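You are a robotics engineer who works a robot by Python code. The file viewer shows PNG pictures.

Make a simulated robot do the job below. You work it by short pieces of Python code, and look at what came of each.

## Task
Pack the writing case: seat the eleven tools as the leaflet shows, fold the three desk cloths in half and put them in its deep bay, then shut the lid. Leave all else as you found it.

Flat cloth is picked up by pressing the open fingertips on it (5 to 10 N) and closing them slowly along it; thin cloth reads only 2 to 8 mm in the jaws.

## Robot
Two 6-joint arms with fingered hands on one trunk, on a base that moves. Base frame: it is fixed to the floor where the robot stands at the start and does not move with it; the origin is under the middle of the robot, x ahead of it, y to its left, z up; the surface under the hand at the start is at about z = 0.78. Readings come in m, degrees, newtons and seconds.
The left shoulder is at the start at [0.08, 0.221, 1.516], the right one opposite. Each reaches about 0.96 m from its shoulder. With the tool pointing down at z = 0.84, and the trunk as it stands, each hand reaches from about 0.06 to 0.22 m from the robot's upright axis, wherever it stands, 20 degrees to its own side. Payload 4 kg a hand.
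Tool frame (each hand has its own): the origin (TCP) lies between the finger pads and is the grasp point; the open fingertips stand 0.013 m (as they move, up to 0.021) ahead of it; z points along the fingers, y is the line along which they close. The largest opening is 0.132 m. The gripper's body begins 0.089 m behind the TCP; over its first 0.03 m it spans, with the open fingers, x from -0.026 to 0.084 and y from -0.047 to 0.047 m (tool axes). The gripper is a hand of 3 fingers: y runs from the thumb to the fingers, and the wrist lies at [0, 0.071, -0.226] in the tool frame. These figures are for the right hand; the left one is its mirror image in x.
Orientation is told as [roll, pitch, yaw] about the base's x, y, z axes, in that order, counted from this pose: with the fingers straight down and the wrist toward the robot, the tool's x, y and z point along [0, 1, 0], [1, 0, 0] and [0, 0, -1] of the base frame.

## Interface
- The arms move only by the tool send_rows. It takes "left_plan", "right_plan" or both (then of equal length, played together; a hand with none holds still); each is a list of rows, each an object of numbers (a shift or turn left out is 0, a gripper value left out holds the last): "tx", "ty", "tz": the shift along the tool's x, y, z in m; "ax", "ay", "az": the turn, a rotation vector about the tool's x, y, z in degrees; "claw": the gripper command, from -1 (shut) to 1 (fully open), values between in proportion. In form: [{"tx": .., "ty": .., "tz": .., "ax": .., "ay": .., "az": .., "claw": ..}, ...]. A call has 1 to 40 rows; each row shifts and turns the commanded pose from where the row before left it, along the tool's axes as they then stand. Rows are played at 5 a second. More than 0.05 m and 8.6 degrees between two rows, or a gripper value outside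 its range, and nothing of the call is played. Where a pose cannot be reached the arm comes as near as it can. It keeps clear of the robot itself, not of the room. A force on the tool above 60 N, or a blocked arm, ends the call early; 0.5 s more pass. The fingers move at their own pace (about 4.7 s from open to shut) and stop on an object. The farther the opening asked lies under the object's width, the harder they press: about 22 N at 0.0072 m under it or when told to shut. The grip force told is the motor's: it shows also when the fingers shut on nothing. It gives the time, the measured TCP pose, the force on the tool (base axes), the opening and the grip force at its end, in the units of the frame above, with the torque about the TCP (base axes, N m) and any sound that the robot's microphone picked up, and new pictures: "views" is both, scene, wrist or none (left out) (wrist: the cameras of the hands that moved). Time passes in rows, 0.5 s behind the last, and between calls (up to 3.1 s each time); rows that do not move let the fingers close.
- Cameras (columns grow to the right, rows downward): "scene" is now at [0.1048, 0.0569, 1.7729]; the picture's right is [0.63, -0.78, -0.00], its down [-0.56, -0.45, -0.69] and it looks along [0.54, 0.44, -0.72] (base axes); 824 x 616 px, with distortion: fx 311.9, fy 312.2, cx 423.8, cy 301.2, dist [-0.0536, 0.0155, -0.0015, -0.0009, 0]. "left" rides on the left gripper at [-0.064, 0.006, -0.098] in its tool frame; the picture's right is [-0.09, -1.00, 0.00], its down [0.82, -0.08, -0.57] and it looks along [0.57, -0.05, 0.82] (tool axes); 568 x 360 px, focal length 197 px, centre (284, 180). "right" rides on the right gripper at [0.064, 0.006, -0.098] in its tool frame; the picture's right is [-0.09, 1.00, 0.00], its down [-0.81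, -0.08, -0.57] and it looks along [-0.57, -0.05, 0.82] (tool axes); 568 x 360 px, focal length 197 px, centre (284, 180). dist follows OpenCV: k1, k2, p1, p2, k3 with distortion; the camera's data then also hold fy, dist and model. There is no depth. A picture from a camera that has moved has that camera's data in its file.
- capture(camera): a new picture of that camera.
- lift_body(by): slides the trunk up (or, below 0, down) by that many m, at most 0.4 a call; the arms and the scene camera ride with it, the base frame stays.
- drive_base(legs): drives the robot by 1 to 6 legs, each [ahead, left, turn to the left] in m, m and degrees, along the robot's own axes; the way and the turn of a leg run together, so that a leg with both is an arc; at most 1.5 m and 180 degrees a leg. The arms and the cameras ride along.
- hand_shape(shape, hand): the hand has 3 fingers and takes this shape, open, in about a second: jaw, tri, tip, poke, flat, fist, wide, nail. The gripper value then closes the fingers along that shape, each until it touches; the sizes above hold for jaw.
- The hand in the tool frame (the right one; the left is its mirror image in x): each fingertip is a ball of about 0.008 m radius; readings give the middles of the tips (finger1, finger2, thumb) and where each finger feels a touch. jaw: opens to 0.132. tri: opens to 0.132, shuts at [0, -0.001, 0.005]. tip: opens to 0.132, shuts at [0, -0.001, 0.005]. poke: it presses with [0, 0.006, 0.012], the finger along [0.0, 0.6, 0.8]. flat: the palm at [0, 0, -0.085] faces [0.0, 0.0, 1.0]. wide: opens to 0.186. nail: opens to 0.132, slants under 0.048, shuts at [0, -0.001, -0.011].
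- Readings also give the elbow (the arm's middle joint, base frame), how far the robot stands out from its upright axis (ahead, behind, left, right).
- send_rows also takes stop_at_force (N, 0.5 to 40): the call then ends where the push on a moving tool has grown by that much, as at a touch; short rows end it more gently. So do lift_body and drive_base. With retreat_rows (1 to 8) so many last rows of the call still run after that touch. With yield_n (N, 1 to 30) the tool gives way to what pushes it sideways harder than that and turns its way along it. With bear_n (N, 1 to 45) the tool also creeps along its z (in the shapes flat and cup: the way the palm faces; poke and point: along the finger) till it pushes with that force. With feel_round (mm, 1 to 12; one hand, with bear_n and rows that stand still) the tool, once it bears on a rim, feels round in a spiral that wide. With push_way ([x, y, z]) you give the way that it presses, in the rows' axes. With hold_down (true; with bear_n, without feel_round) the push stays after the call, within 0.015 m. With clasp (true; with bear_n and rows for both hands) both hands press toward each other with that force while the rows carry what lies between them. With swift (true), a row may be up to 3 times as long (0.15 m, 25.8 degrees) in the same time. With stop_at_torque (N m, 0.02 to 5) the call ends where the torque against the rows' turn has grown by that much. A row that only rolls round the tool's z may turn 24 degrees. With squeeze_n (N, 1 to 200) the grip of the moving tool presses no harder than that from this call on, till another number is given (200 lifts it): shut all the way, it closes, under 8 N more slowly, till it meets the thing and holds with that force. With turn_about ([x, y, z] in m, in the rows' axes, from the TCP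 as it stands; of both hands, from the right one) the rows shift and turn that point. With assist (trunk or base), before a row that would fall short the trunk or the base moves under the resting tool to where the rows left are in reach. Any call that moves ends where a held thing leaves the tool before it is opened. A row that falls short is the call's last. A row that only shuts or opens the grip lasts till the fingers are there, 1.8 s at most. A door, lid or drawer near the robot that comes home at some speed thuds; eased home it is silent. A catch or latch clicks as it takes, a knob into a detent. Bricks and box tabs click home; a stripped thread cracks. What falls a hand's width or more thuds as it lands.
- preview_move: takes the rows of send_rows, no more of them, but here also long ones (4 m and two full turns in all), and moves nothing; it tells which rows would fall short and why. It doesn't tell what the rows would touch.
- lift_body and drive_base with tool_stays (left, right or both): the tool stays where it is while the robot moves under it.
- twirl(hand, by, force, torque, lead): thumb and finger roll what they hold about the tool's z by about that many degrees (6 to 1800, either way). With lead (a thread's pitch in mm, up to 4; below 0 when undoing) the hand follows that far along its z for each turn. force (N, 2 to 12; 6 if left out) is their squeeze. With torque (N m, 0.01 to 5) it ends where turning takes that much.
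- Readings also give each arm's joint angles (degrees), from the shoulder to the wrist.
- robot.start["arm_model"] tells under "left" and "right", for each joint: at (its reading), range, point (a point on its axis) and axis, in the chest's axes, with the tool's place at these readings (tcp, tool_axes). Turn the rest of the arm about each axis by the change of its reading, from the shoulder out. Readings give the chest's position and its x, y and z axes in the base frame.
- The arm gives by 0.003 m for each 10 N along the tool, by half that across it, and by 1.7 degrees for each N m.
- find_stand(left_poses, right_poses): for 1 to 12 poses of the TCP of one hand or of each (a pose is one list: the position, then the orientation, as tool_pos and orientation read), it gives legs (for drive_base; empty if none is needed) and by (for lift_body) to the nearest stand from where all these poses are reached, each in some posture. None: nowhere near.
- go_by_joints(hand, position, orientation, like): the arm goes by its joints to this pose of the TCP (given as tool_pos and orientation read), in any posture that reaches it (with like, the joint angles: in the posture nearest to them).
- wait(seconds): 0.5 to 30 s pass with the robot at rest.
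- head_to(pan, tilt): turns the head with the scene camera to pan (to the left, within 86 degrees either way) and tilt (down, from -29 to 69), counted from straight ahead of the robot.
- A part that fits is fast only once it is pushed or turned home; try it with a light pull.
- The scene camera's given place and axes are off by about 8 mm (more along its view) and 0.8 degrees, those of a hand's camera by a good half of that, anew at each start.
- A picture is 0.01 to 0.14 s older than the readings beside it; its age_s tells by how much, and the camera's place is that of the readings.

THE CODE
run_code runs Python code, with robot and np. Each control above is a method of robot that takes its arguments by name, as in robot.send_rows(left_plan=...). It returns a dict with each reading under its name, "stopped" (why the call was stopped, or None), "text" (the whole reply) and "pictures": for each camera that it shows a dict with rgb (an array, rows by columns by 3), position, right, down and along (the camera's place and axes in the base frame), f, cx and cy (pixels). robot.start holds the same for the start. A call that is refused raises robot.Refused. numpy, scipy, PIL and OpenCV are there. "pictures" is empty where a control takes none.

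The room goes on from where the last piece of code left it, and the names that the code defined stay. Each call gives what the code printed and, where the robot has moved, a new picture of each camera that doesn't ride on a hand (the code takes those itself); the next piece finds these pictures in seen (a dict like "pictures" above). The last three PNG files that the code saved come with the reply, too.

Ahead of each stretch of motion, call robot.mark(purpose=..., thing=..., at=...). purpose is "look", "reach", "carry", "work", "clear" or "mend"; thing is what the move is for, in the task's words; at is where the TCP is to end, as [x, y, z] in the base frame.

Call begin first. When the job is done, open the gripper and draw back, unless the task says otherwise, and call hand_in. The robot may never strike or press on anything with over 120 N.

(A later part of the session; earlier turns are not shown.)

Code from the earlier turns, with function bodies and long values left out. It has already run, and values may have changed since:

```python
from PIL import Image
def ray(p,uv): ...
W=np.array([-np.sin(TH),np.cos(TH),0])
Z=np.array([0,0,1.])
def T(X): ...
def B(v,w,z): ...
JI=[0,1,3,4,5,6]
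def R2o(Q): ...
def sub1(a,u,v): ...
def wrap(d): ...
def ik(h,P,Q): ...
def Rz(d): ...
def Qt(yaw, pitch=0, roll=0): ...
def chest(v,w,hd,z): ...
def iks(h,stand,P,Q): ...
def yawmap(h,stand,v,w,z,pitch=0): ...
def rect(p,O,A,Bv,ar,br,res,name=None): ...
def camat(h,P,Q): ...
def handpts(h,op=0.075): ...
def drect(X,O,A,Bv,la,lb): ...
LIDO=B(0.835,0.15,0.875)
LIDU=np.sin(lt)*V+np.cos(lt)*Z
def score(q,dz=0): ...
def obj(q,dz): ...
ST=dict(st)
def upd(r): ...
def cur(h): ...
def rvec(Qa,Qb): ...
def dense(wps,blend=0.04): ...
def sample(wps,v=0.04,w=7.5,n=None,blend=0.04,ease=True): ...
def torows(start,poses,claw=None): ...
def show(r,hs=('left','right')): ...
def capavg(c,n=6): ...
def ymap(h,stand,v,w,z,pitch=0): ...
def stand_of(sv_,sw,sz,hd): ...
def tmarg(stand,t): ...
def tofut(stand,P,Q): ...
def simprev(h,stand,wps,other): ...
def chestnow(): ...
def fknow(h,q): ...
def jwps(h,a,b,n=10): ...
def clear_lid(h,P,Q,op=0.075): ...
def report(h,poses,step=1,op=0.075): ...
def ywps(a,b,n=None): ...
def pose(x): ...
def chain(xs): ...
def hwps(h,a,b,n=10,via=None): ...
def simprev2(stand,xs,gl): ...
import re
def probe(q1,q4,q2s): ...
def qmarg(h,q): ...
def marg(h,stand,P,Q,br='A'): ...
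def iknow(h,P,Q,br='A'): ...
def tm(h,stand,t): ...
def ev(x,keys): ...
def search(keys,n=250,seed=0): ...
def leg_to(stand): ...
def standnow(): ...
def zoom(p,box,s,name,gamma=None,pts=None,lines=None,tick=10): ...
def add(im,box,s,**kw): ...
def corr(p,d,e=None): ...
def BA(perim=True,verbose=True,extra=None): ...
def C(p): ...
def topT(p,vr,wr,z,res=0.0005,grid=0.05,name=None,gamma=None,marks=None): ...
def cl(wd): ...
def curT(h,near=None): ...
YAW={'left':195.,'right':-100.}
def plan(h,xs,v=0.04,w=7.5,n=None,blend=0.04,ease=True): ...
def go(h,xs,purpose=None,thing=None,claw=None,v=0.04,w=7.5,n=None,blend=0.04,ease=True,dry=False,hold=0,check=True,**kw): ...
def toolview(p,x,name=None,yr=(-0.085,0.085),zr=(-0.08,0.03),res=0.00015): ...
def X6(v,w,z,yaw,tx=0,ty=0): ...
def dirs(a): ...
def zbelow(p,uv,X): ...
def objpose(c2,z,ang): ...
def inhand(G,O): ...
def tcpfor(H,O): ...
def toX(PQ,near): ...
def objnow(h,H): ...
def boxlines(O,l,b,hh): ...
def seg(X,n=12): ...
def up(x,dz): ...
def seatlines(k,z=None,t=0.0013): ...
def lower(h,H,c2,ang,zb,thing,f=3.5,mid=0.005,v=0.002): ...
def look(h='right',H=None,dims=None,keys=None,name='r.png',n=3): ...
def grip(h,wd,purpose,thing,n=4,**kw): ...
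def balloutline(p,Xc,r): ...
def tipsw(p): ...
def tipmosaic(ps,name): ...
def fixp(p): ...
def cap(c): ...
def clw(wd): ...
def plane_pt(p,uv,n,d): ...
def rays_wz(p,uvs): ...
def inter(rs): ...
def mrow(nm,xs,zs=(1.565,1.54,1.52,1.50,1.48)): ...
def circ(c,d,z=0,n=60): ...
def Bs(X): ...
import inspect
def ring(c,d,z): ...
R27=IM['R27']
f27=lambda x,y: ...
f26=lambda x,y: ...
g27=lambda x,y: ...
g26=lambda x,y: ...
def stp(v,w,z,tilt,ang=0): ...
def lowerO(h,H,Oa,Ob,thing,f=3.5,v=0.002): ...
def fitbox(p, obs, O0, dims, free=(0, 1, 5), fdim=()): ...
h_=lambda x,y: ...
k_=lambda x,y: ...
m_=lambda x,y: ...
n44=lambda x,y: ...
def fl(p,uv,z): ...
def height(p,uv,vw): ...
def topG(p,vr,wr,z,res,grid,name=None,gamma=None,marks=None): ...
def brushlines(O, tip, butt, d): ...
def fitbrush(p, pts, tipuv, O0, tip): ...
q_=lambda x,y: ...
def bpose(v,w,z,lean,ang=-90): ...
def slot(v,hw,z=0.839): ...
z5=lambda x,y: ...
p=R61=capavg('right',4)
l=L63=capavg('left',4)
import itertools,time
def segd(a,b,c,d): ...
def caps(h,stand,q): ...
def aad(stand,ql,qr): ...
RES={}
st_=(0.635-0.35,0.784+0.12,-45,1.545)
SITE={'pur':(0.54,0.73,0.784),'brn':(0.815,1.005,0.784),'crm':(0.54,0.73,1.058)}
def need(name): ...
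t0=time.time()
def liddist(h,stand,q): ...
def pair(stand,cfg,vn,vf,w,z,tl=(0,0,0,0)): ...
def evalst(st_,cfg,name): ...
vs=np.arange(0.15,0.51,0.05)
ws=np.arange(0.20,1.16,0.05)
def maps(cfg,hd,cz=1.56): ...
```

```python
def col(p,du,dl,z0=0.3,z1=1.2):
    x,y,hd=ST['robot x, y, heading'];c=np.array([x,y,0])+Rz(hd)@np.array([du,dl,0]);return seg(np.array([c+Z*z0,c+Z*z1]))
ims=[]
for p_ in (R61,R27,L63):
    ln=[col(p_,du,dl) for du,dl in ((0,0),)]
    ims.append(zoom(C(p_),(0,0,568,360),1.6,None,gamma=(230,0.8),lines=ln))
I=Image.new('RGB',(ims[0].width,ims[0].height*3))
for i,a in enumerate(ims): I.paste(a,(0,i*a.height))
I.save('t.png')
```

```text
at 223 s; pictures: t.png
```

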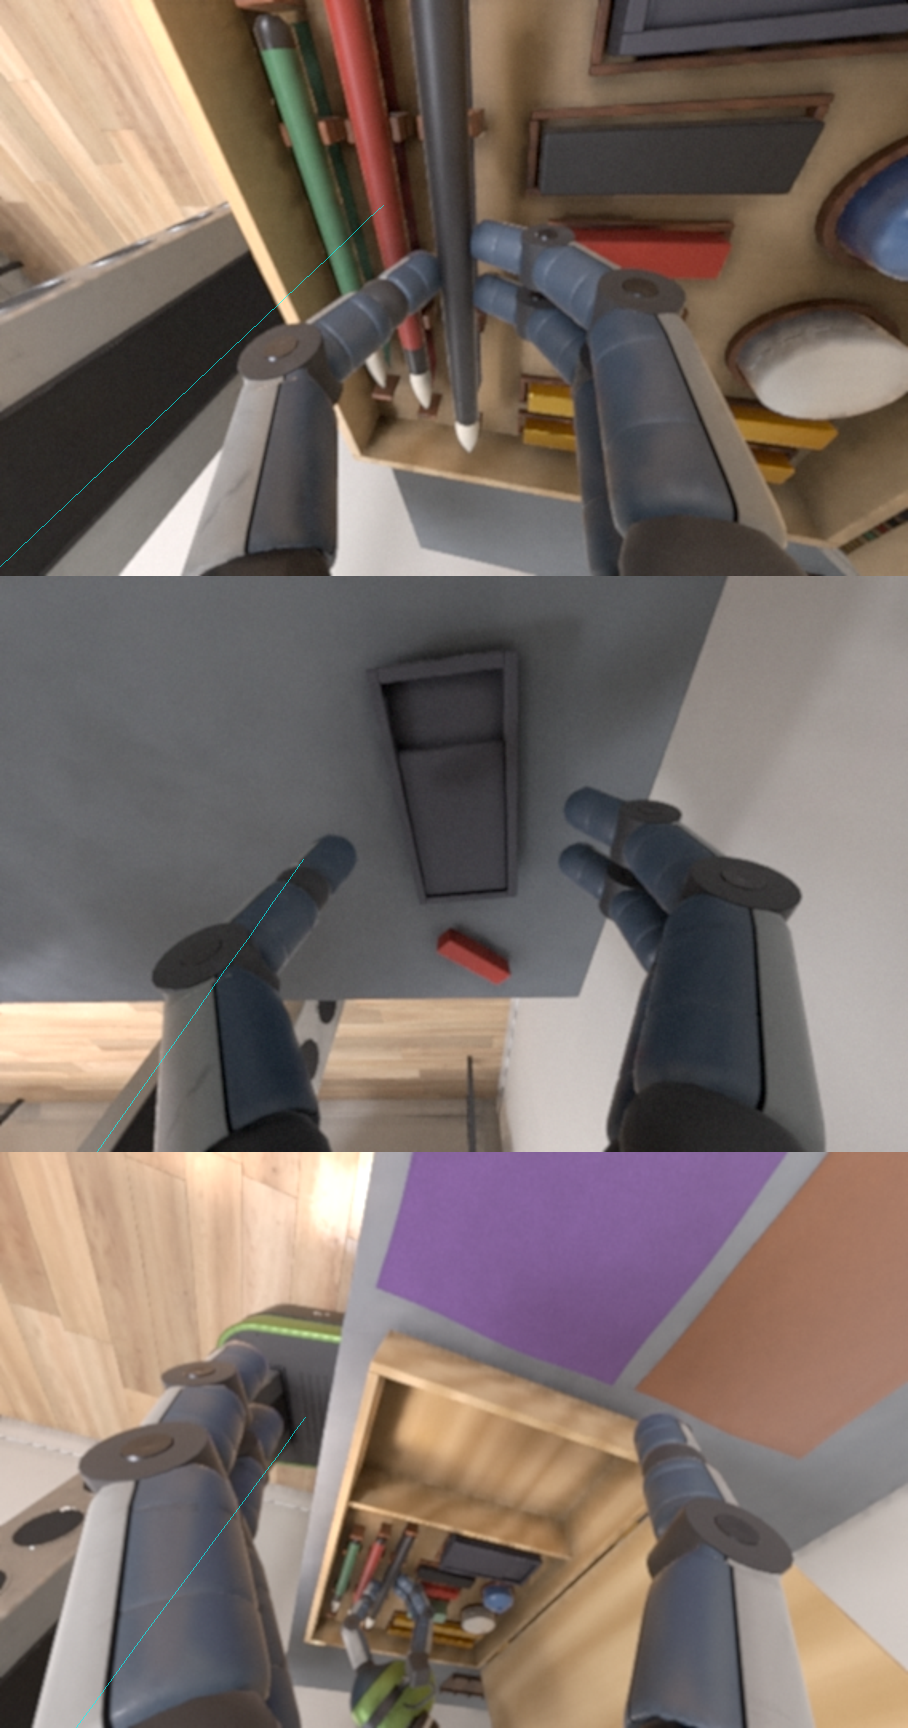

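```python
x_,y_,hd_=ST['robot x, y, heading']
def bear(p,uv):
    d=ray(C(p),np.array(uv)/1.6)[0];o=C(p)['position']-np.array([x_,y_,0]);return (Rz(-hd_)@o)[:2],(Rz(-hd_)@d)[:2]
def xs_(a,b):
    t=np.linalg.solve(np.c_[a[1],-b[1]],b[0]-a[0]);return (a[0]+t[0]*a[1]).round(3)
r61={'rear-left':(0,310),'front-left':(0,332),'front-right':(120,575)}
r27={'front-left':(80,573),'front-right':(262,440+0),'rear-right':(335,440)}
for k,u in r61.items():
    o,d=bear(R61,u);print('R61',k,o.round(3),np.degrees(np.arctan2(d[1],d[0])).round(1))
for k,u in r27.items():
    o,d=bear(R27,u);print('R27',k,o.round(3),np.degrees(np.arctan2(d[1],d[0])).round(1))
print('FL',xs_(bear(R61,(0,332)),bear(R27,(80,573))),'FR',xs_(bear(R61,(120,575)),bear(R27,(270,440))))
o,d=bear(L63,(0,1497-1152));print(o,np.degrees(np.arctan2(d[1],d[0])))
print('RL',xs_(bear(R61,(0,310)),bear(L63,(0,1497-1152))))
```

```text
R61 rear-left [0.368 0.178] -173.6
R61 front-left [0.368 0.178] -171.7
R61 front-right [0.368 0.178] -145.4
R27 front-left [ 0.341 -0.456] 125.2
R27 front-right [ 0.341 -0.456] 135.1
R27 rear-right [ 0.341 -0.456] 145.9
FL [-0.063  0.115] FR [-0.032 -0.098]
[0.35192093 0.54127419] -144.04547963711093
RL [-0.244  0.109]
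at 223 s; pictures: none, as the robot has not moved
```

```python
def colgap(st_):
    th=np.radians(st_[2]);return 0.486-max(st_[0]-0.035*np.cos(th)+s*0.11*np.sin(th) for s in (1,-1))
def leggap(st_):
    d=Rz(-st_[2])[:2,:2]@(np.array([0.548,1.16])-np.array(st_[:2]));q=np.abs(d)-0.13
    return np.linalg.norm(np.maximum(q,0))-0.125-0.035
cfg=('right',90,90);best=[]
for cz in (1.525,1.55,1.575):
  for hd in (20,25,30,35,40,45):
    for v_ in np.arange(0.32,0.47,0.02):
      for w_ in np.arange(0.44,0.72,0.02):
        st_=(v_,w_,hd,cz)
        if colgap(st_)<0.03: continue
        m1,d1=evalst(st_,cfg,'pur')
        if m1<0: continue
        m2,d2=evalst(st_,cfg,'bay')
        if m2<0: continue
        m3=marg('left',st_,*pose((0.815,0.784,0.794,90)))[0]
        best.append((min(m1,m2,m3),min(d1,d2),round(v_,2),round(w_,2),hd,cz,round(m1,1),round(m2,1),round(m3,1),round(colgap(st_),3)))
best=[b for b in best if b[1]>0.012];best.sort(reverse=True)
for b in best[:12]: print(np.round(b,3).tolist())
print([np.round(b,3).tolist() for b in best if b[5]==1.525][:5])
```

```text
[10.557, 0.016, 0.42, 0.58, 30.0, 1.575, 10.6, 15.1, 13.2, 0.041]
[10.437, 0.016, 0.44, 0.6, 25.0, 1.575, 10.4, 15.3, 23.4, 0.031]
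[7.197, 0.014, 0.42, 0.58, 20.0, 1.55, 7.2, 9.8, 29.4, 0.061]
[7.076, 0.017, 0.44, 0.6, 20.0, 1.575, 7.1, 14.6, 27.1, 0.041]
[6.877, 0.013, 0.4, 0.56, 30.0, 1.55, 6.9, 10.1, 15.7, 0.061]
[6.87, 0.018, 0.42, 0.56, 25.0, 1.55, 6.9, 9.2, 25.3, 0.051]
[6.689, 0.014, 0.42, 0.58, 25.0, 1.55, 6.7, 10.3, 25.7, 0.051]
[6.669, 0.018, 0.44, 0.58, 20.0, 1.55, 6.7, 9.4, 32.5, 0.041]
[6.601, 0.018, 0.42, 0.54, 30.0, 1.55, 6.6, 8.7, 20.2, 0.041]
[6.549, 0.013, 0.44, 0.6, 20.0, 1.55, 6.5, 10.6, 32.7, 0.041]
[6.391, 0.018, 0.42, 0.56, 30.0, 1.55, 6.4, 9.8, 20.9, 0.041]
[6.381, 0.018, 0.42, 0.52, 35.0, 1.55, 6.4, 8.3, 13.2, 0.032]
[[3.925, 0.018, 0.38, 0.52, 30.0, 1.525, 3.9, 4.6, 15.9, 0.081], [3.633, 0.018, 0.38, 0.5, 35.0, 1.525, 3.6, 4.2, 5.0, 0.072], [3.313, 0.018, 0.4, 0.52, 30.0, 1.525, 3.3, 4.1, 21.3, 0.061], [3.197, 0.016, 0.38, 0.52, 35.0, 1.525, 3.2, 5.0, 7.8, 0.072], [3.066, 0.018, 0.4, 0.5, 35.0, 1.525, 3.1, 3.7, 14.1, 0.052]]
at 223 s; pictures: none, as the robot has not moved
```

```python
robot.mark(purpose='clear',thing='black brush',at=[float(x) for x in cur('right')[0]+Z*0.03])
r=upd(robot.lift_body(by=0.03));show(r);print(standnow())
p=R64=capavg('right',4)
zoom(C(p),(0,0,568,360),2.5,'r.png',gamma=(210,0.8))
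l=capavg('left',4)
zoom(C(l),(170,190,350,310),7,'l.png',gamma=(230,0.9))
```

```text
t=224.0 stopped=None
  left [0.5769 0.6791 1.0183] ori(tab) [   0.     0.  -165.1] F [-0.1  0.4  0.4] w 0.1319 g 0.1 q [49.9, -6.7, 0.0, 114.2, 28.5, -79.0, 134.9]
  right [0.6164 0.3182 0.8789] ori(tab) [ 0.2 12.6  1.7] F [-0.4  0.2  0.1] w 0.0197 g 0.1 q [-40.9, 20.5, 0.0, 53.3, 40.5, -107.9, 51.4]
(np.float64(0.3172), np.float64(0.1345), 11.500000000000004, 1.5549)
at 224 s; pictures: scene, r.png, l.png
```

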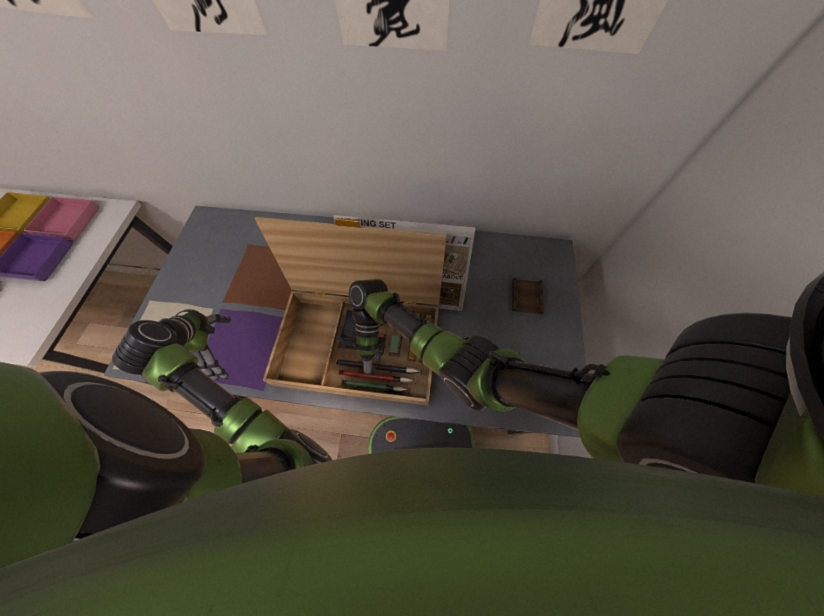

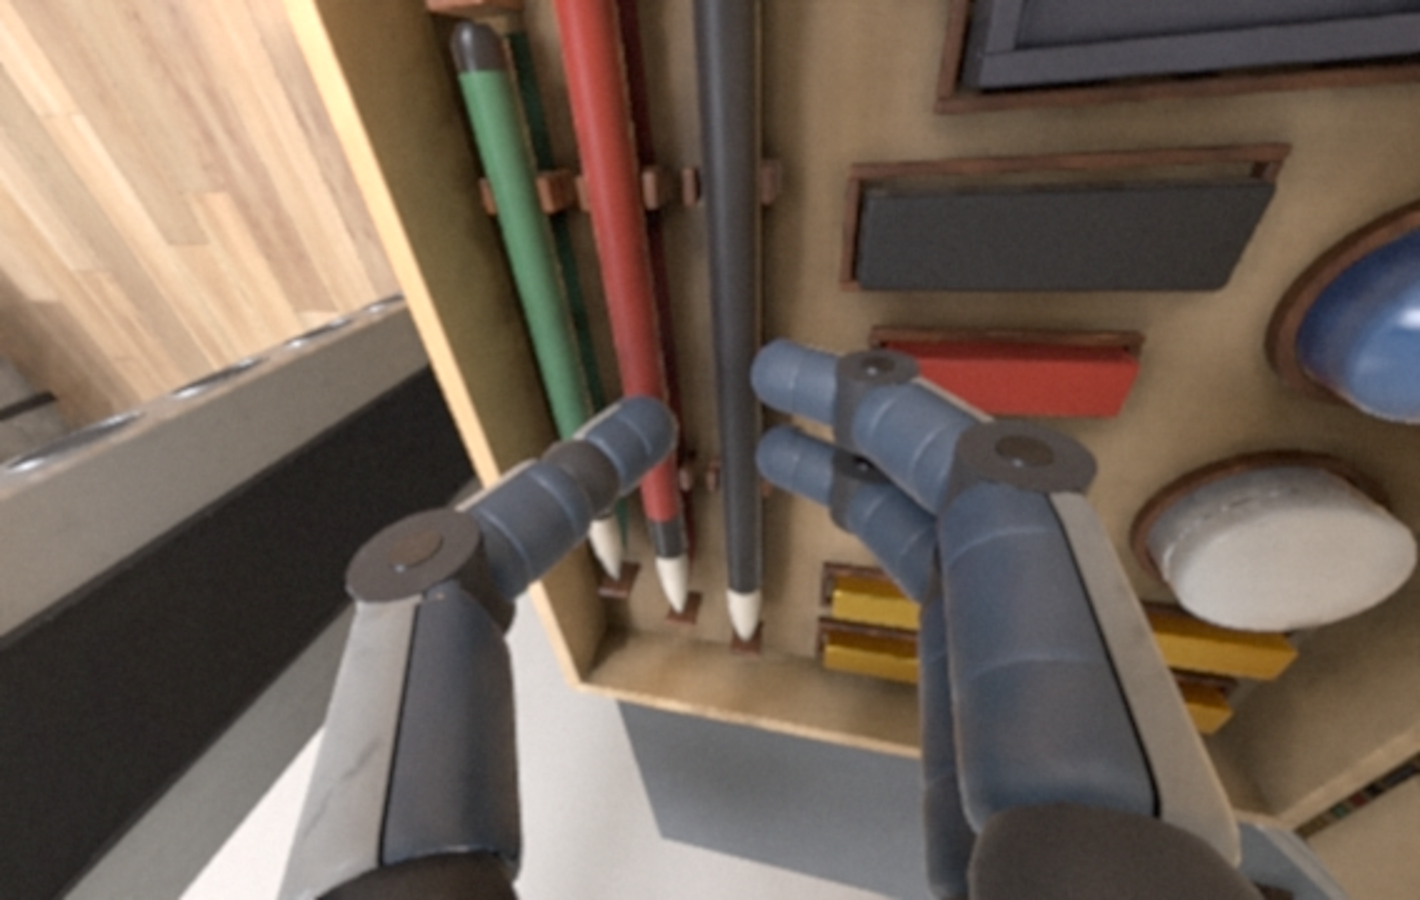

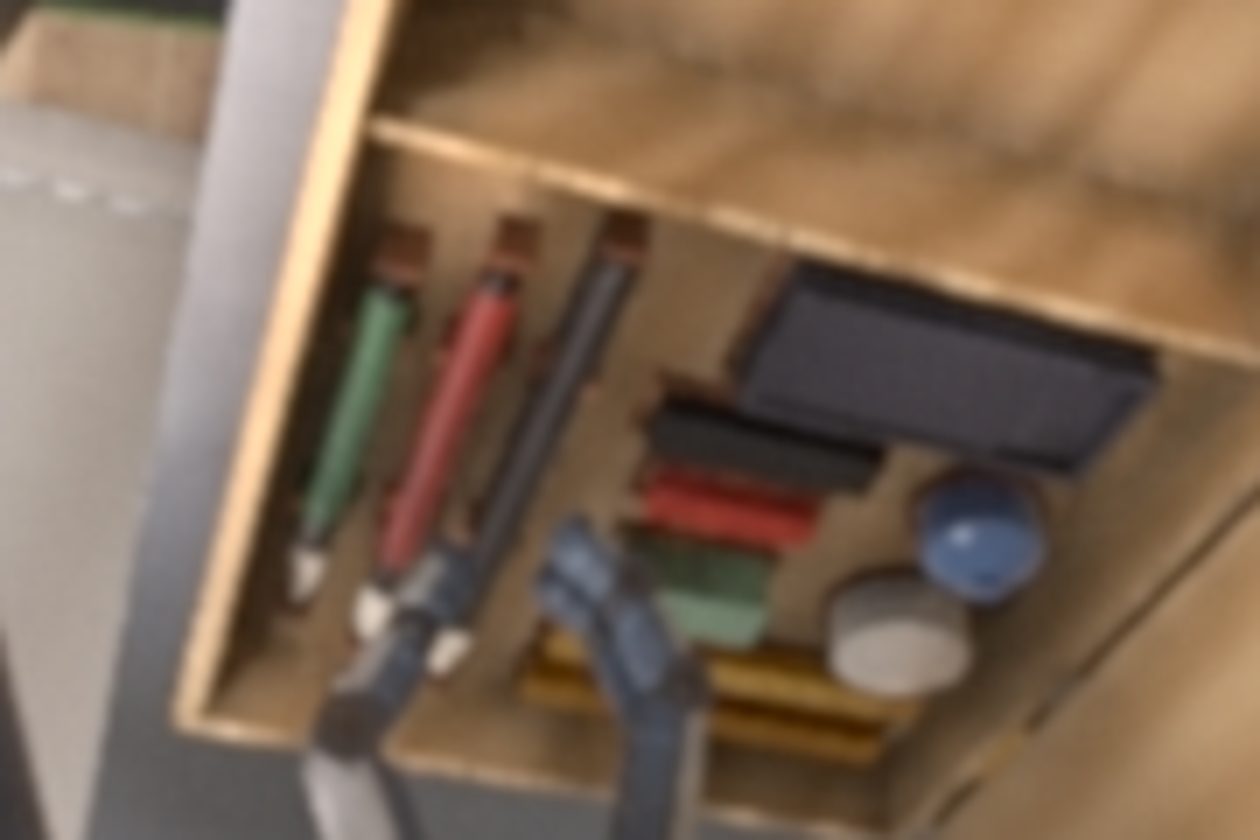

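```python
def fut(st_,x): return toX(tofut(st_,*pose(x)),x[3])
def go2(xl,xr,purpose=None,thing=None,cl_=None,cr_=None,v=0.04,w=7.5,n=None,blend=0.04,ease=True,dry=False,hold=0,**kw):
    n=max(len(plan('left',xl,v,w,n,blend,ease)),len(plan('right',xr,v,w,n,blend,ease)))
    pl=plan('left',xl,v,w,n,blend,ease);pr=plan('right',xr,v,w,n,blend,ease);pl+=[pl[-1]]*hold;pr+=[pr[-1]]*hold
    f=lambda c:[c(i,len(pl)) for i in range(len(pl))] if callable(c) else c
    rl=torows(cur('left'),pl,f(cl_));rr=torows(cur('right'),pr,f(cr_))
    t=robot.preview_move(left_plan=rl[:40],right_plan=rr[:40])['text']
    if dry or 'fall short' in t:
        st_=standnow()
        for i in list(range(0,len(pl)-1,max(1,len(pl)//12)))+[len(pl)-1]:
            ml,ql=marg('left',st_,*pl[i]);mr,qr=marg('right',st_,*pr[i])
            s='%d L %s %s m%.0f | R %s %s m%.0f'%(i,T(pl[i][0]).round(3),toX(pl[i],90)[3:].round(0),ml,T(pr[i][0]).round(3),toX(pr[i],90)[3:].round(0),mr)
            if ql is not None and qr is not None: s+=' aa %.3f lid %.3f'%(aad(st_,ql,qr),min(liddist('left',st_,ql),liddist('right',st_,qr)))
            print(s)
        print(len(pl),t)
        if not dry: raise RuntimeError('not in reach')
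        return pl,pr
    if purpose: robot.mark(purpose=purpose,thing=thing,at=[float(x) for x in pr[-1][0]])
    r=upd(robot.send_rows(left_plan=rl,right_plan=rr,**kw))
    YAW['left']=curT('left',xl[-1][3])[3];YAW['right']=curT('right',xr[-1][3])[3];show(r);return r
ST1=(0.41,0.555,29,standnow()[3])
xl=fut(ST1,(0.535,0.784,0.905,90,0,12));xr=fut(ST1,(0.735,0.784,0.905,90,0,22));print(xl,xr,YAW)
pl,pr=go2([(0.56,0.52,0.96,140),xl],[(0.63,0.305,0.905,15,3,12),(0.66,0.28,0.905,45,-6,22),xr],dry=True,w=8.2)
print(leg_to(ST1))
```

```text
[ 0.505257    0.31533101  0.905      72.13364991 -3.65719888 11.43691659] [ 0.69600039  0.25518985  0.905      71.21884946 -6.92708838 20.93254941] {'left': 195.0, 'right': np.float64(1.1759108532626499)}
0 L [0.576 0.669 1.014] [191.   0.   0.] m15 | R [0.618 0.317 0.882] [ 3. 11.  1.] m6 aa 0.207 lid 0.091
1 L [0.574 0.65  1.008] [185.   0.   0.] m13 | R [0.621 0.314 0.887] [6. 9. 3.] m5 aa 0.206 lid 0.098
2 L [0.571 0.627 0.999] [177.   0.   0.] m10 | R [0.624 0.311 0.894] [9. 7. 6.] m5 aa 0.205 lid 0.107
3 L [0.569 0.604 0.991] [169.   0.   0.] m8 | R [0.628 0.307 0.9  ] [13.  5. 10.] m4 aa 0.203 lid 0.115
4 L [0.566 0.581 0.982] [161.   0.   0.] m6 | R [0.632 0.304 0.905] [17.  2. 12.] m4 aa 0.185 lid 0.121
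5 L [0.564 0.558 0.974] [153.   0.   0.] m5 | R [0.636 0.3   0.905] [21.  1. 14.] m4 aa 0.166 lid 0.125
6 L [0.562 0.535 0.966] [145.   0.   0.] m3 | R [0.641 0.296 0.905] [26. -1. 15.] m4 aa 0.148 lid 0.129
7 L [0.558 0.511 0.958] [137.  -0.   1.] m1 | R [0.645 0.292 0.905] [30. -2. 16.] m4 aa 0.132 lid 0.133
8 L [0.551 0.488 0.951] [129.  -0.   2.] m-2 | R [0.65  0.289 0.905] [35. -3. 18.] m4 aa 0.116 lid 0.137
9 L [0.545 0.464 0.945] [121.  -1.   3.] m-5 | R [0.654 0.285 0.905] [39. -5. 20.] m5 aa 0.103 lid 0.140
10 L [0.539 0.44  0.939] [114.  -1.   4.] m-7 | R [0.659 0.281 0.905] [44. -6. 21.] m6 aa 0.093 lid 0.143
11 L [0.532 0.417 0.932] [106.  -2.   6.] m-9 | R [0.665 0.276 0.905] [49. -6. 22.] m7 aa 0.085 lid 0.143
12 L [0.526 0.393 0.926] [98. -2.  7.] m-11 | R [0.673 0.271 0.905] [54. -6. 22.] m6 aa 0.081 lid 0.142
13 L [0.52  0.369 0.919] [90. -3.  8.] m-12 | R [0.68  0.266 0.905] [59. -6. 21.] m7 aa 0.058 lid 0.138
14 L [0.513 0.345 0.913] [82. -3. 10.] m27 | R [0.687 0.261 0.905] [65. -7. 21.] m7 aa 0.040 lid 0.133
15 L [0.508 0.326 0.908] [76. -3. 11.] m28 | R [0.693 0.257 0.905] [69. -7. 21.] m8 aa 0.032 lid 0.130
16 L [0.505 0.315 0.905] [72. -4. 11.] m28 | R [0.696 0.255 0.905] [71. -7. 21.] m9 aa 0.030 lid 0.127
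17 left hand would fall short: row 10, 11, 12, 13, 14, 15, 16, 17 (row 10: the arm would meet the robot's body; short by 0.005 m and 2.0 degrees; another posture of the arm reaches the last pose; with assist the robot looks for a place from which the rows are in reach)
left fingertips at the last pose, as now bent (base frame): [[0.351, 0.559, 0.915], [0.327, 0.557, 0.915], [0.352, 0.413, 0.885]]
right fingertips at the last pose, as now bent (base frame): [[0.53, 0.521, 0.907], [0.554, 0.523, 0.907], [0.545, 0.488, 0.895]]
[0.23352484624730033, 0.3637785707452824, 17.5]
at 224 s; pictures: scene
```

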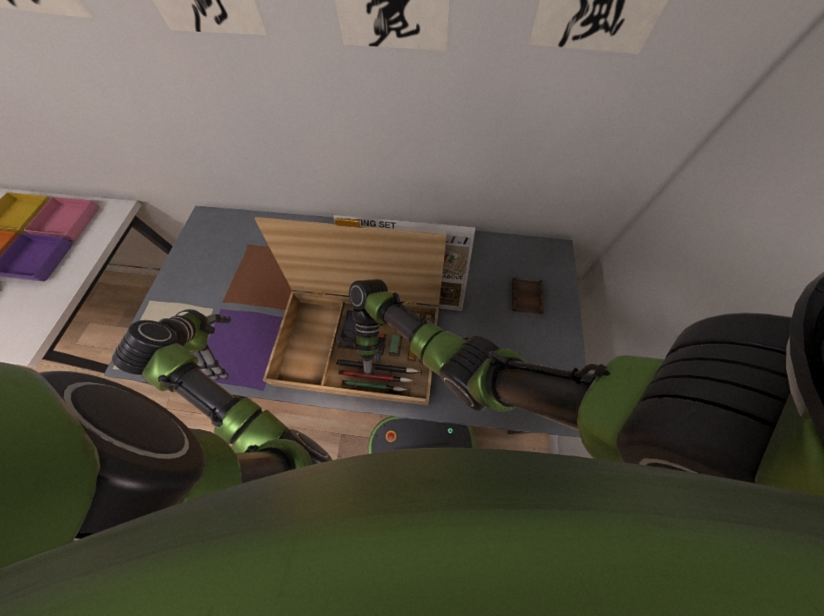

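```python
for i in range(6,17): print(i,iknow('left',*pl[i])[1][JI].round(0))
for x in [(0.54,0.784,0.794,90),(0.54,0.774,0.90,90,0,20),(0.58,0.62,0.91,90,0,20),(0.58,0.56,0.86,90,0,15),(0.58,0.516,0.81,90,0,8),(0.815,0.784,0.794,90),(0.68,0.784,0.794,90)]:
    print(x,marg('left',ST1,*pose(x))[1][JI].round(0))
```

```text
6 [ 41. -18. 116.  40. -94.  97.]
7 [ 38. -20. 116.  40. -96.  92.]
8 [ 34. -23. 117.  39. -96.  86.]
9 [ 30. -26. 118.  37. -96.  82.]
10 [ 25. -28. 119.  36. -96.  78.]
11 [ 18. -30. 119.  34. -94.  76.]
12 [ 10. -32. 119.  33. -93.  75.]
13 [  1. -33. 119.  31. -91.  76.]
14 [-10. -33. 118.  29. -89.  78.]
15 [-18. -33. 117.  28. -88.  81.]
16 [-23. -32. 116.  28. -88.  82.]
(0.54, 0.784, 0.794, 90) [ -8. -24.  90.  37. -84.  59.]
(0.54, 0.774, 0.9, 90, 0, 20) [-39. -32. 115.  20. -80.  97.]
(0.58, 0.62, 0.91, 90, 0, 20) [-71. -16. 106.  15. -77. 130.]
(0.58, 0.56, 0.86, 90, 0, 15) [-76. -11.  93.  19. -65. 132.]
(0.58, 0.516, 0.81, 90, 0, 8) [-78.  -6.  80.  26. -52. 127.]
(0.815, 0.784, 0.794, 90) [-21.  19.  44.  41. -74.  66.]
(0.68, 0.784, 0.794, 90) [-17.  -5.  74.  39. -82.  68.]
at 224 s; pictures: none, as the robot has not moved
```

```python
def probeL(q1,q4,q2s):
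    qa=np.array(ST['left_joint angles']);qm=qa.copy();qm[1]=0;qb=np.array([q1,q2s[0],0,q4,30,-80,90.])
    pl=[fknow('left',qm)[:2]]+[fknow('left',qm+(qb-qm)*t)[:2] for t in np.arange(1,9)/8]
    for q2 in q2s[1:]:
        qb[1]=q2;pl.append(fknow('left',qb)[:2])
    qr=np.array(ST['right_joint angles']);qg=np.array([40,20,0,60,30,-80,50.])
    pr=[fknow('right',qr+(qg-qr)*t)[:2] for t in (0.5,1)];pr+=[pr[-1]]*(len(pl)-2)
    t=robot.preview_move(left_plan=torows(cur('left'),pl),right_plan=torows(cur('right'),pr))['text']
    for l in t.split('\n'):
        if l.startswith('left hand would'):
            k=int(re.search(r'\(row (\d+)',l).group(1));return (q2s[k-9] if k>=9 else 'early%d'%k),re.search(r'\(row \d+: ([^;]*)',l).group(1)
    return None
q2s=list(range(-10,-46,-2))
for q1 in (-70,-55,-40,-30,-20,-10,0,10,25):
    print(q1,[probeL(q1,q4,q2s) for q4 in (90,115)])
```

```text
-70 [None, None]
-55 [None, None]
-40 [None, None]
-30 [None, None]
-20 [None, None]
-10 [(-42, "the arm would meet the robot's body"), None]
0 [(-42, "the arm would meet the robot's body"), None]
10 [(-40, "the arm would meet the robot's body"), None]
25 [(-26, "the arm would meet the robot's body"), (-26, "the arm would meet the robot's body")]
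at 224 s; pictures: scene
```

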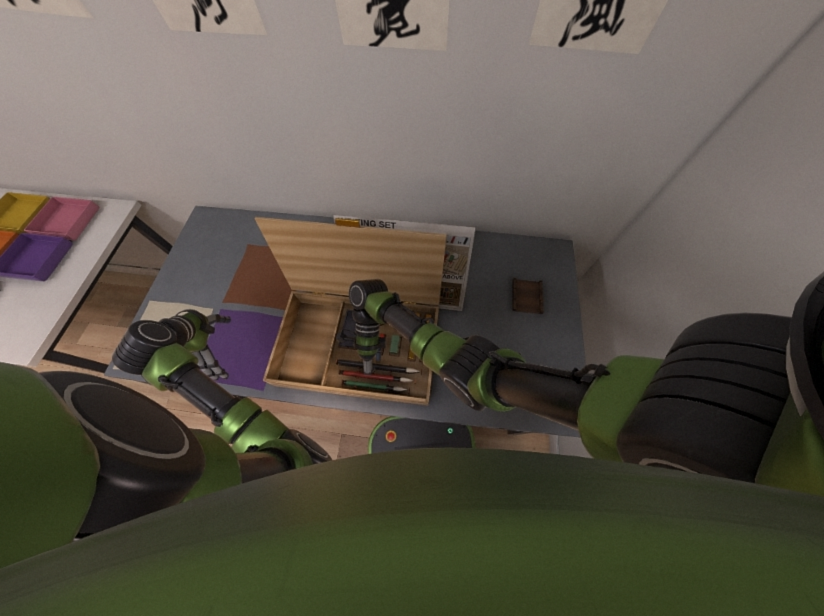

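```python
XL=[(0.60,0.52,0.96,140),(0.565,0.39,0.92,95,-4,8),xl];XR=[(0.63,0.305,0.905,15,3,12),(0.67,0.275,0.905,50,-6,22),xr]
pl,pr=go2(XL,XR,dry=True,w=8.2)
```

```text
0 L [0.578 0.669 1.014] [191.   0.   0.] m15 | R [0.618 0.317 0.882] [ 3. 11.  1.] m6 aa 0.208 lid 0.091
1 L [0.581 0.65  1.008] [185.   0.   0.] m13 | R [0.621 0.314 0.887] [6. 9. 3.] m5 aa 0.206 lid 0.098
2 L [0.584 0.627 0.999] [177.   0.   0.] m11 | R [0.624 0.311 0.894] [9. 7. 6.] m5 aa 0.201 lid 0.107
3 L [0.588 0.604 0.991] [169.   0.   0.] m10 | R [0.628 0.307 0.9  ] [13.  5. 10.] m4 aa 0.199 lid 0.115
4 L [0.591 0.581 0.982] [161.   0.   0.] m9 | R [0.632 0.304 0.905] [17.  3. 12.] m4 aa 0.182 lid 0.121
5 L [0.594 0.558 0.974] [153.   0.   0.] m7 | R [0.637 0.3   0.905] [21.  1. 14.] m3 aa 0.163 lid 0.123
6 L [0.598 0.535 0.965] [145.   0.   0.] m6 | R [0.642 0.296 0.905] [26.  0. 15.] m3 aa 0.145 lid 0.125
7 L [0.598 0.512 0.957] [137.  -0.   1.] m5 | R [0.648 0.292 0.905] [31. -1. 16.] m3 aa 0.128 lid 0.127
8 L [0.592 0.489 0.95 ] [129.  -1.   2.] m2 | R [0.653 0.288 0.905] [35. -2. 18.] m3 aa 0.112 lid 0.129
9 L [0.586 0.466 0.944] [121.  -2.   3.] m-0 | R [0.658 0.284 0.905] [40. -4. 19.] m4 aa 0.097 lid 0.132
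10 L [0.579 0.444 0.936] [114.  -2.   5.] m-2 | R [0.664 0.28  0.905] [44. -5. 20.] m5 aa 0.084 lid 0.136
11 L [0.573 0.421 0.929] [106.  -3.   6.] m-4 | R [0.669 0.276 0.905] [49. -6. 22.] m6 aa 0.074 lid 0.138
12 L [0.567 0.398 0.922] [98. -4.  8.] m-6 | R [0.675 0.271 0.905] [54. -6. 22.] m7 aa 0.067 lid 0.139
13 L [0.552 0.373 0.917] [90. -4.  9.] m-8 | R [0.682 0.266 0.905] [60. -6. 21.] m7 aa 0.055 lid 0.136
14 L [0.531 0.347 0.912] [82. -4. 10.] m26 | R [0.688 0.261 0.905] [65. -7. 21.] m8 aa 0.034 lid 0.132
15 L [0.514 0.327 0.907] [76. -4. 11.] m28 | R [0.693 0.257 0.905] [69. -7. 21.] m8 aa 0.028 lid 0.129
16 L [0.505 0.315 0.905] [72. -4. 11.] m28 | R [0.696 0.255 0.905] [71. -7. 21.] m9 aa 0.030 lid 0.127
17 every row is in reach
left fingertips at the last pose, as now bent (base frame): [[0.35, 0.56, 0.915], [0.326, 0.557, 0.915], [0.352, 0.413, 0.885]]
right fingertips at the last pose, as now bent (base frame): [[0.53, 0.521, 0.907], [0.554, 0.523, 0.907], [0.545, 0.488, 0.895]]
at 224 s; pictures: scene
```

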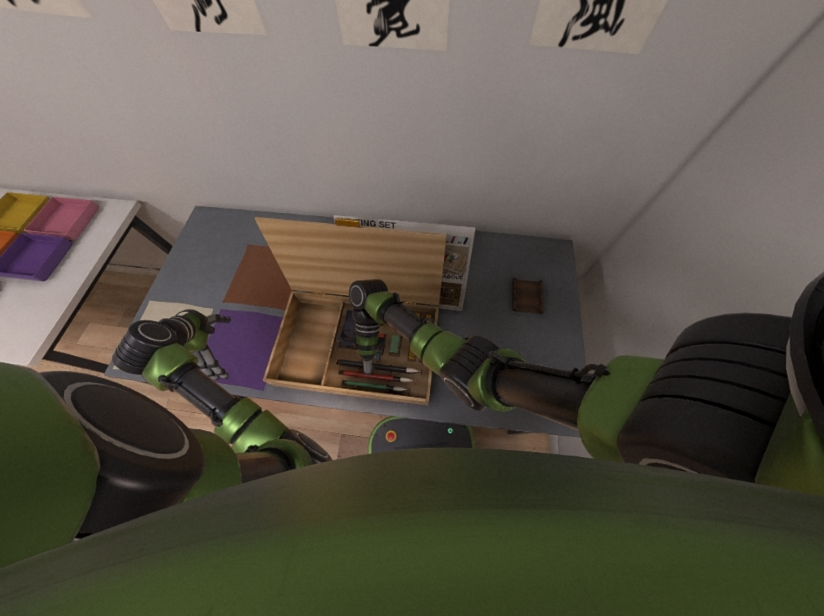

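```python
xl=fut(ST1,(0.535,0.784,0.91,90,0,12));xr=fut(ST1,(0.735,0.784,0.91,90,0,22))
XL=[(0.602,0.52,0.96,140),(0.568,0.39,0.922,95,-4,8),xl];XR=[(0.63,0.305,0.907,15,3,12),(0.67,0.275,0.91,50,-6,22),xr]
r=go2(XL,XR,'reach','purple desk cloth',cl_=cl(0.04),cr_=cl(0.04),w=8.2)
robot.mark(purpose='reach',thing='purple desk cloth',at=[float(x) for x in B(0.735,0.784,0.91)])
r=upd(robot.drive_base(legs=[leg_to(ST1)]));show(r);print(standnow())
YAW['left']=curT('left',90)[3];YAW['right']=curT('right',90)[3]
p=R65=capavg('right',4);l=L65=capavg('left',4);s=S65=capavg('scene',4)
zoom(C(p),(0,0,568,360),2.2,'r.png',gamma=(220,0.8));zoom(C(l),(0,0,568,360),2.2,'l.png',gamma=(240,0.9))
```

```text
t=227.9 stopped=None
  left [0.5048 0.3144 0.91  ] ori(tab) [ -0.1 -12.2  72.6] F [ 0.5  0.1 -0.1] w 0.0389 g 0.0 q [-23.2, -32.9, 0.0, 116.9, 27.6, -87.3, 81.9]
  right [0.6951 0.2543 0.9103] ori(tab) [  0.4 -21.8  72.1] F [-0.5 -0.9 -0.4] w 0.0397 g 0.0 q [-38.4, 1.9, 0.0, 88.6, -6.7, -107.4, -23.2]
   > left joints allow a turn about the tool's z of: [50.0, -60.0]
   > right joints allow a turn about the tool's z of: [190.0, -140.0]
t=231.0 stopped=None
  left [0.5316 0.7837 0.9104] ori(tab) [ -0.2 -12.1  90.1] F [ 0.1 -0.5  0.1] w 0.0389 g 0.0 q [-23.1, -33.0, 0.0, 117.0, 27.7, -87.3, 81.8]
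  right [0.7309 0.7833 0.91  ] ori(tab) [  0.4 -21.8  89.5] F [-0.3 -0.6  0.3] w 0.0397 g 0.0 q [-38.4, 1.9, 0.0, 88.6, -6.7, -107.4, -23.2]
(np.float64(0.4052), np.float64(0.5543), 29.099999999999998, 1.5549)
at 231 s; pictures: scene, r.png, l.png
```

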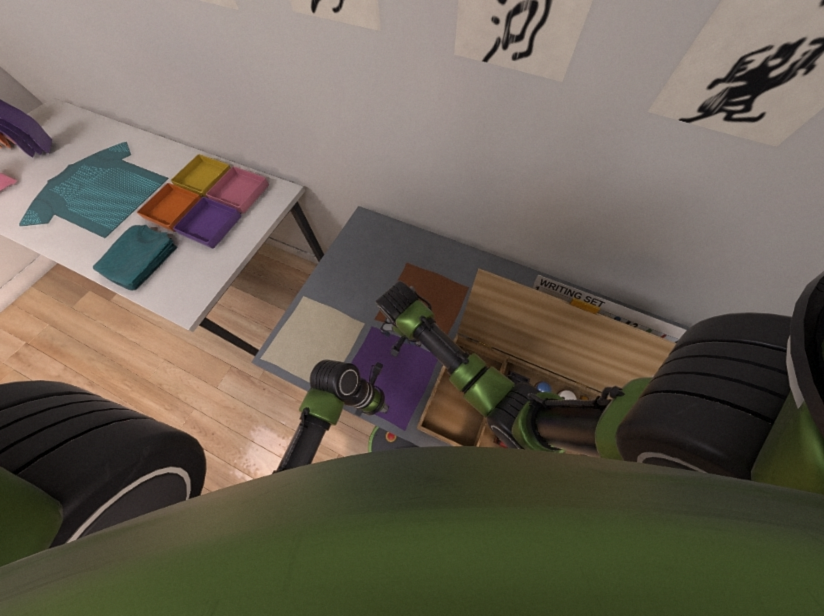

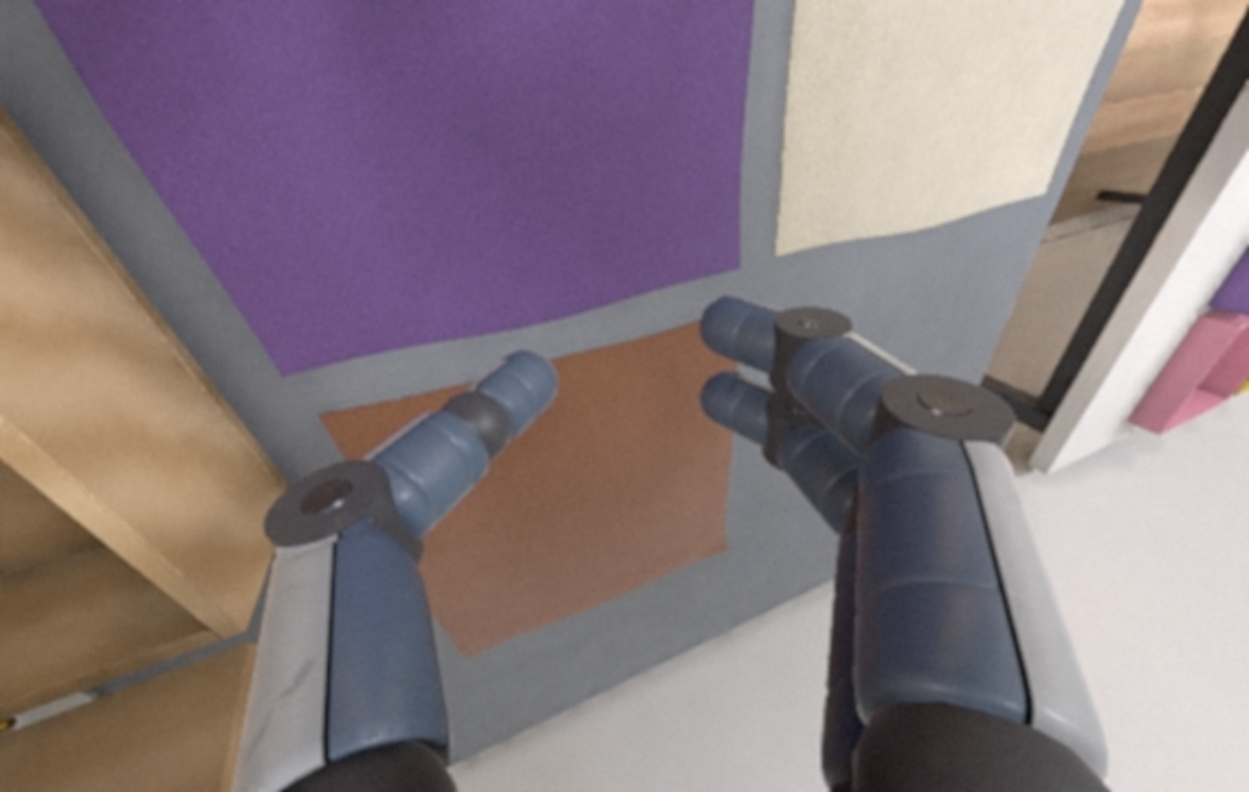

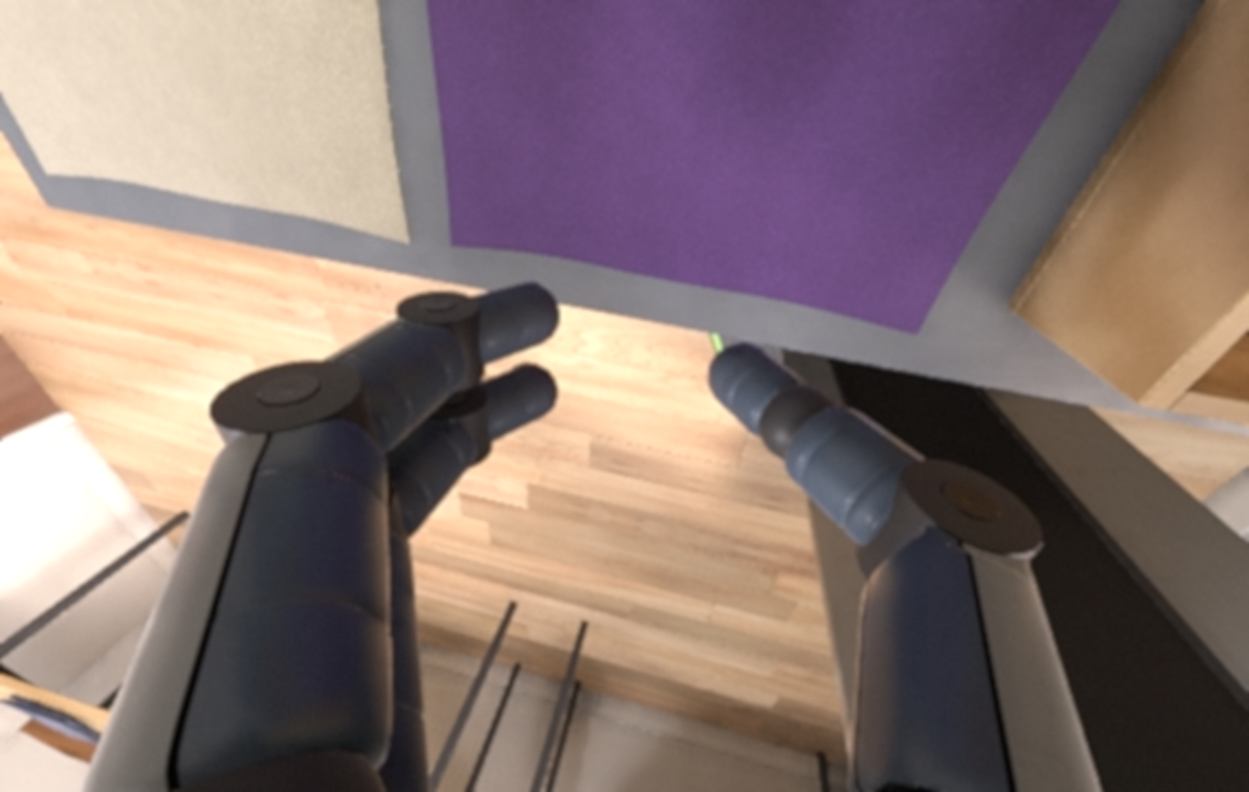

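```python
case=[np.array([(0.528,0.1465),(0.528,0.633),(0.823,0.633),(0.823,0.1465)]),np.array([(0.486,0.3),(0.486,1.21)])]
a=topG(C(R65),(0.635,1.08),(0.58,1.22),0.781,0.0005,0.02,gamma=(200,0.8),marks=case)
b=topG(C(L65),(0.45,0.635),(0.58,1.22),0.781,0.0005,0.02,gamma=(230,0.8),marks=case)
I=Image.new('RGB',(a.width,a.height+b.height));I.paste(a,(0,0));I.paste(b,(0,a.height));I.save('t.png')
topG(C(S65),(0.45,1.08),(0.42,1.22),0.781,0.0006,0.05,'t2.png',gamma=(200,0.8),marks=case)
z2=lambda x,y:(x/2.2,y/2.2)
print('purple far',fl(C(R65),z2(282,377),0.781),fl(C(R65),z2(740,268),0.781),'near',fl(C(L65),z2(918,333),0.781),fl(C(L65),z2(452,246),0.781))
print('case corner',fl(C(L65),z2(1012,309),0.780))
```

```text
purple far [0.7589 0.6548 0.781 ] [0.7608 0.9056 0.781 ] near [0.5083 0.6617 0.781 ] [0.5104 0.9108 0.781 ]
case corner [0.5272 0.6288 0.78  ]
at 231 s; pictures: t.png, t2.png
```

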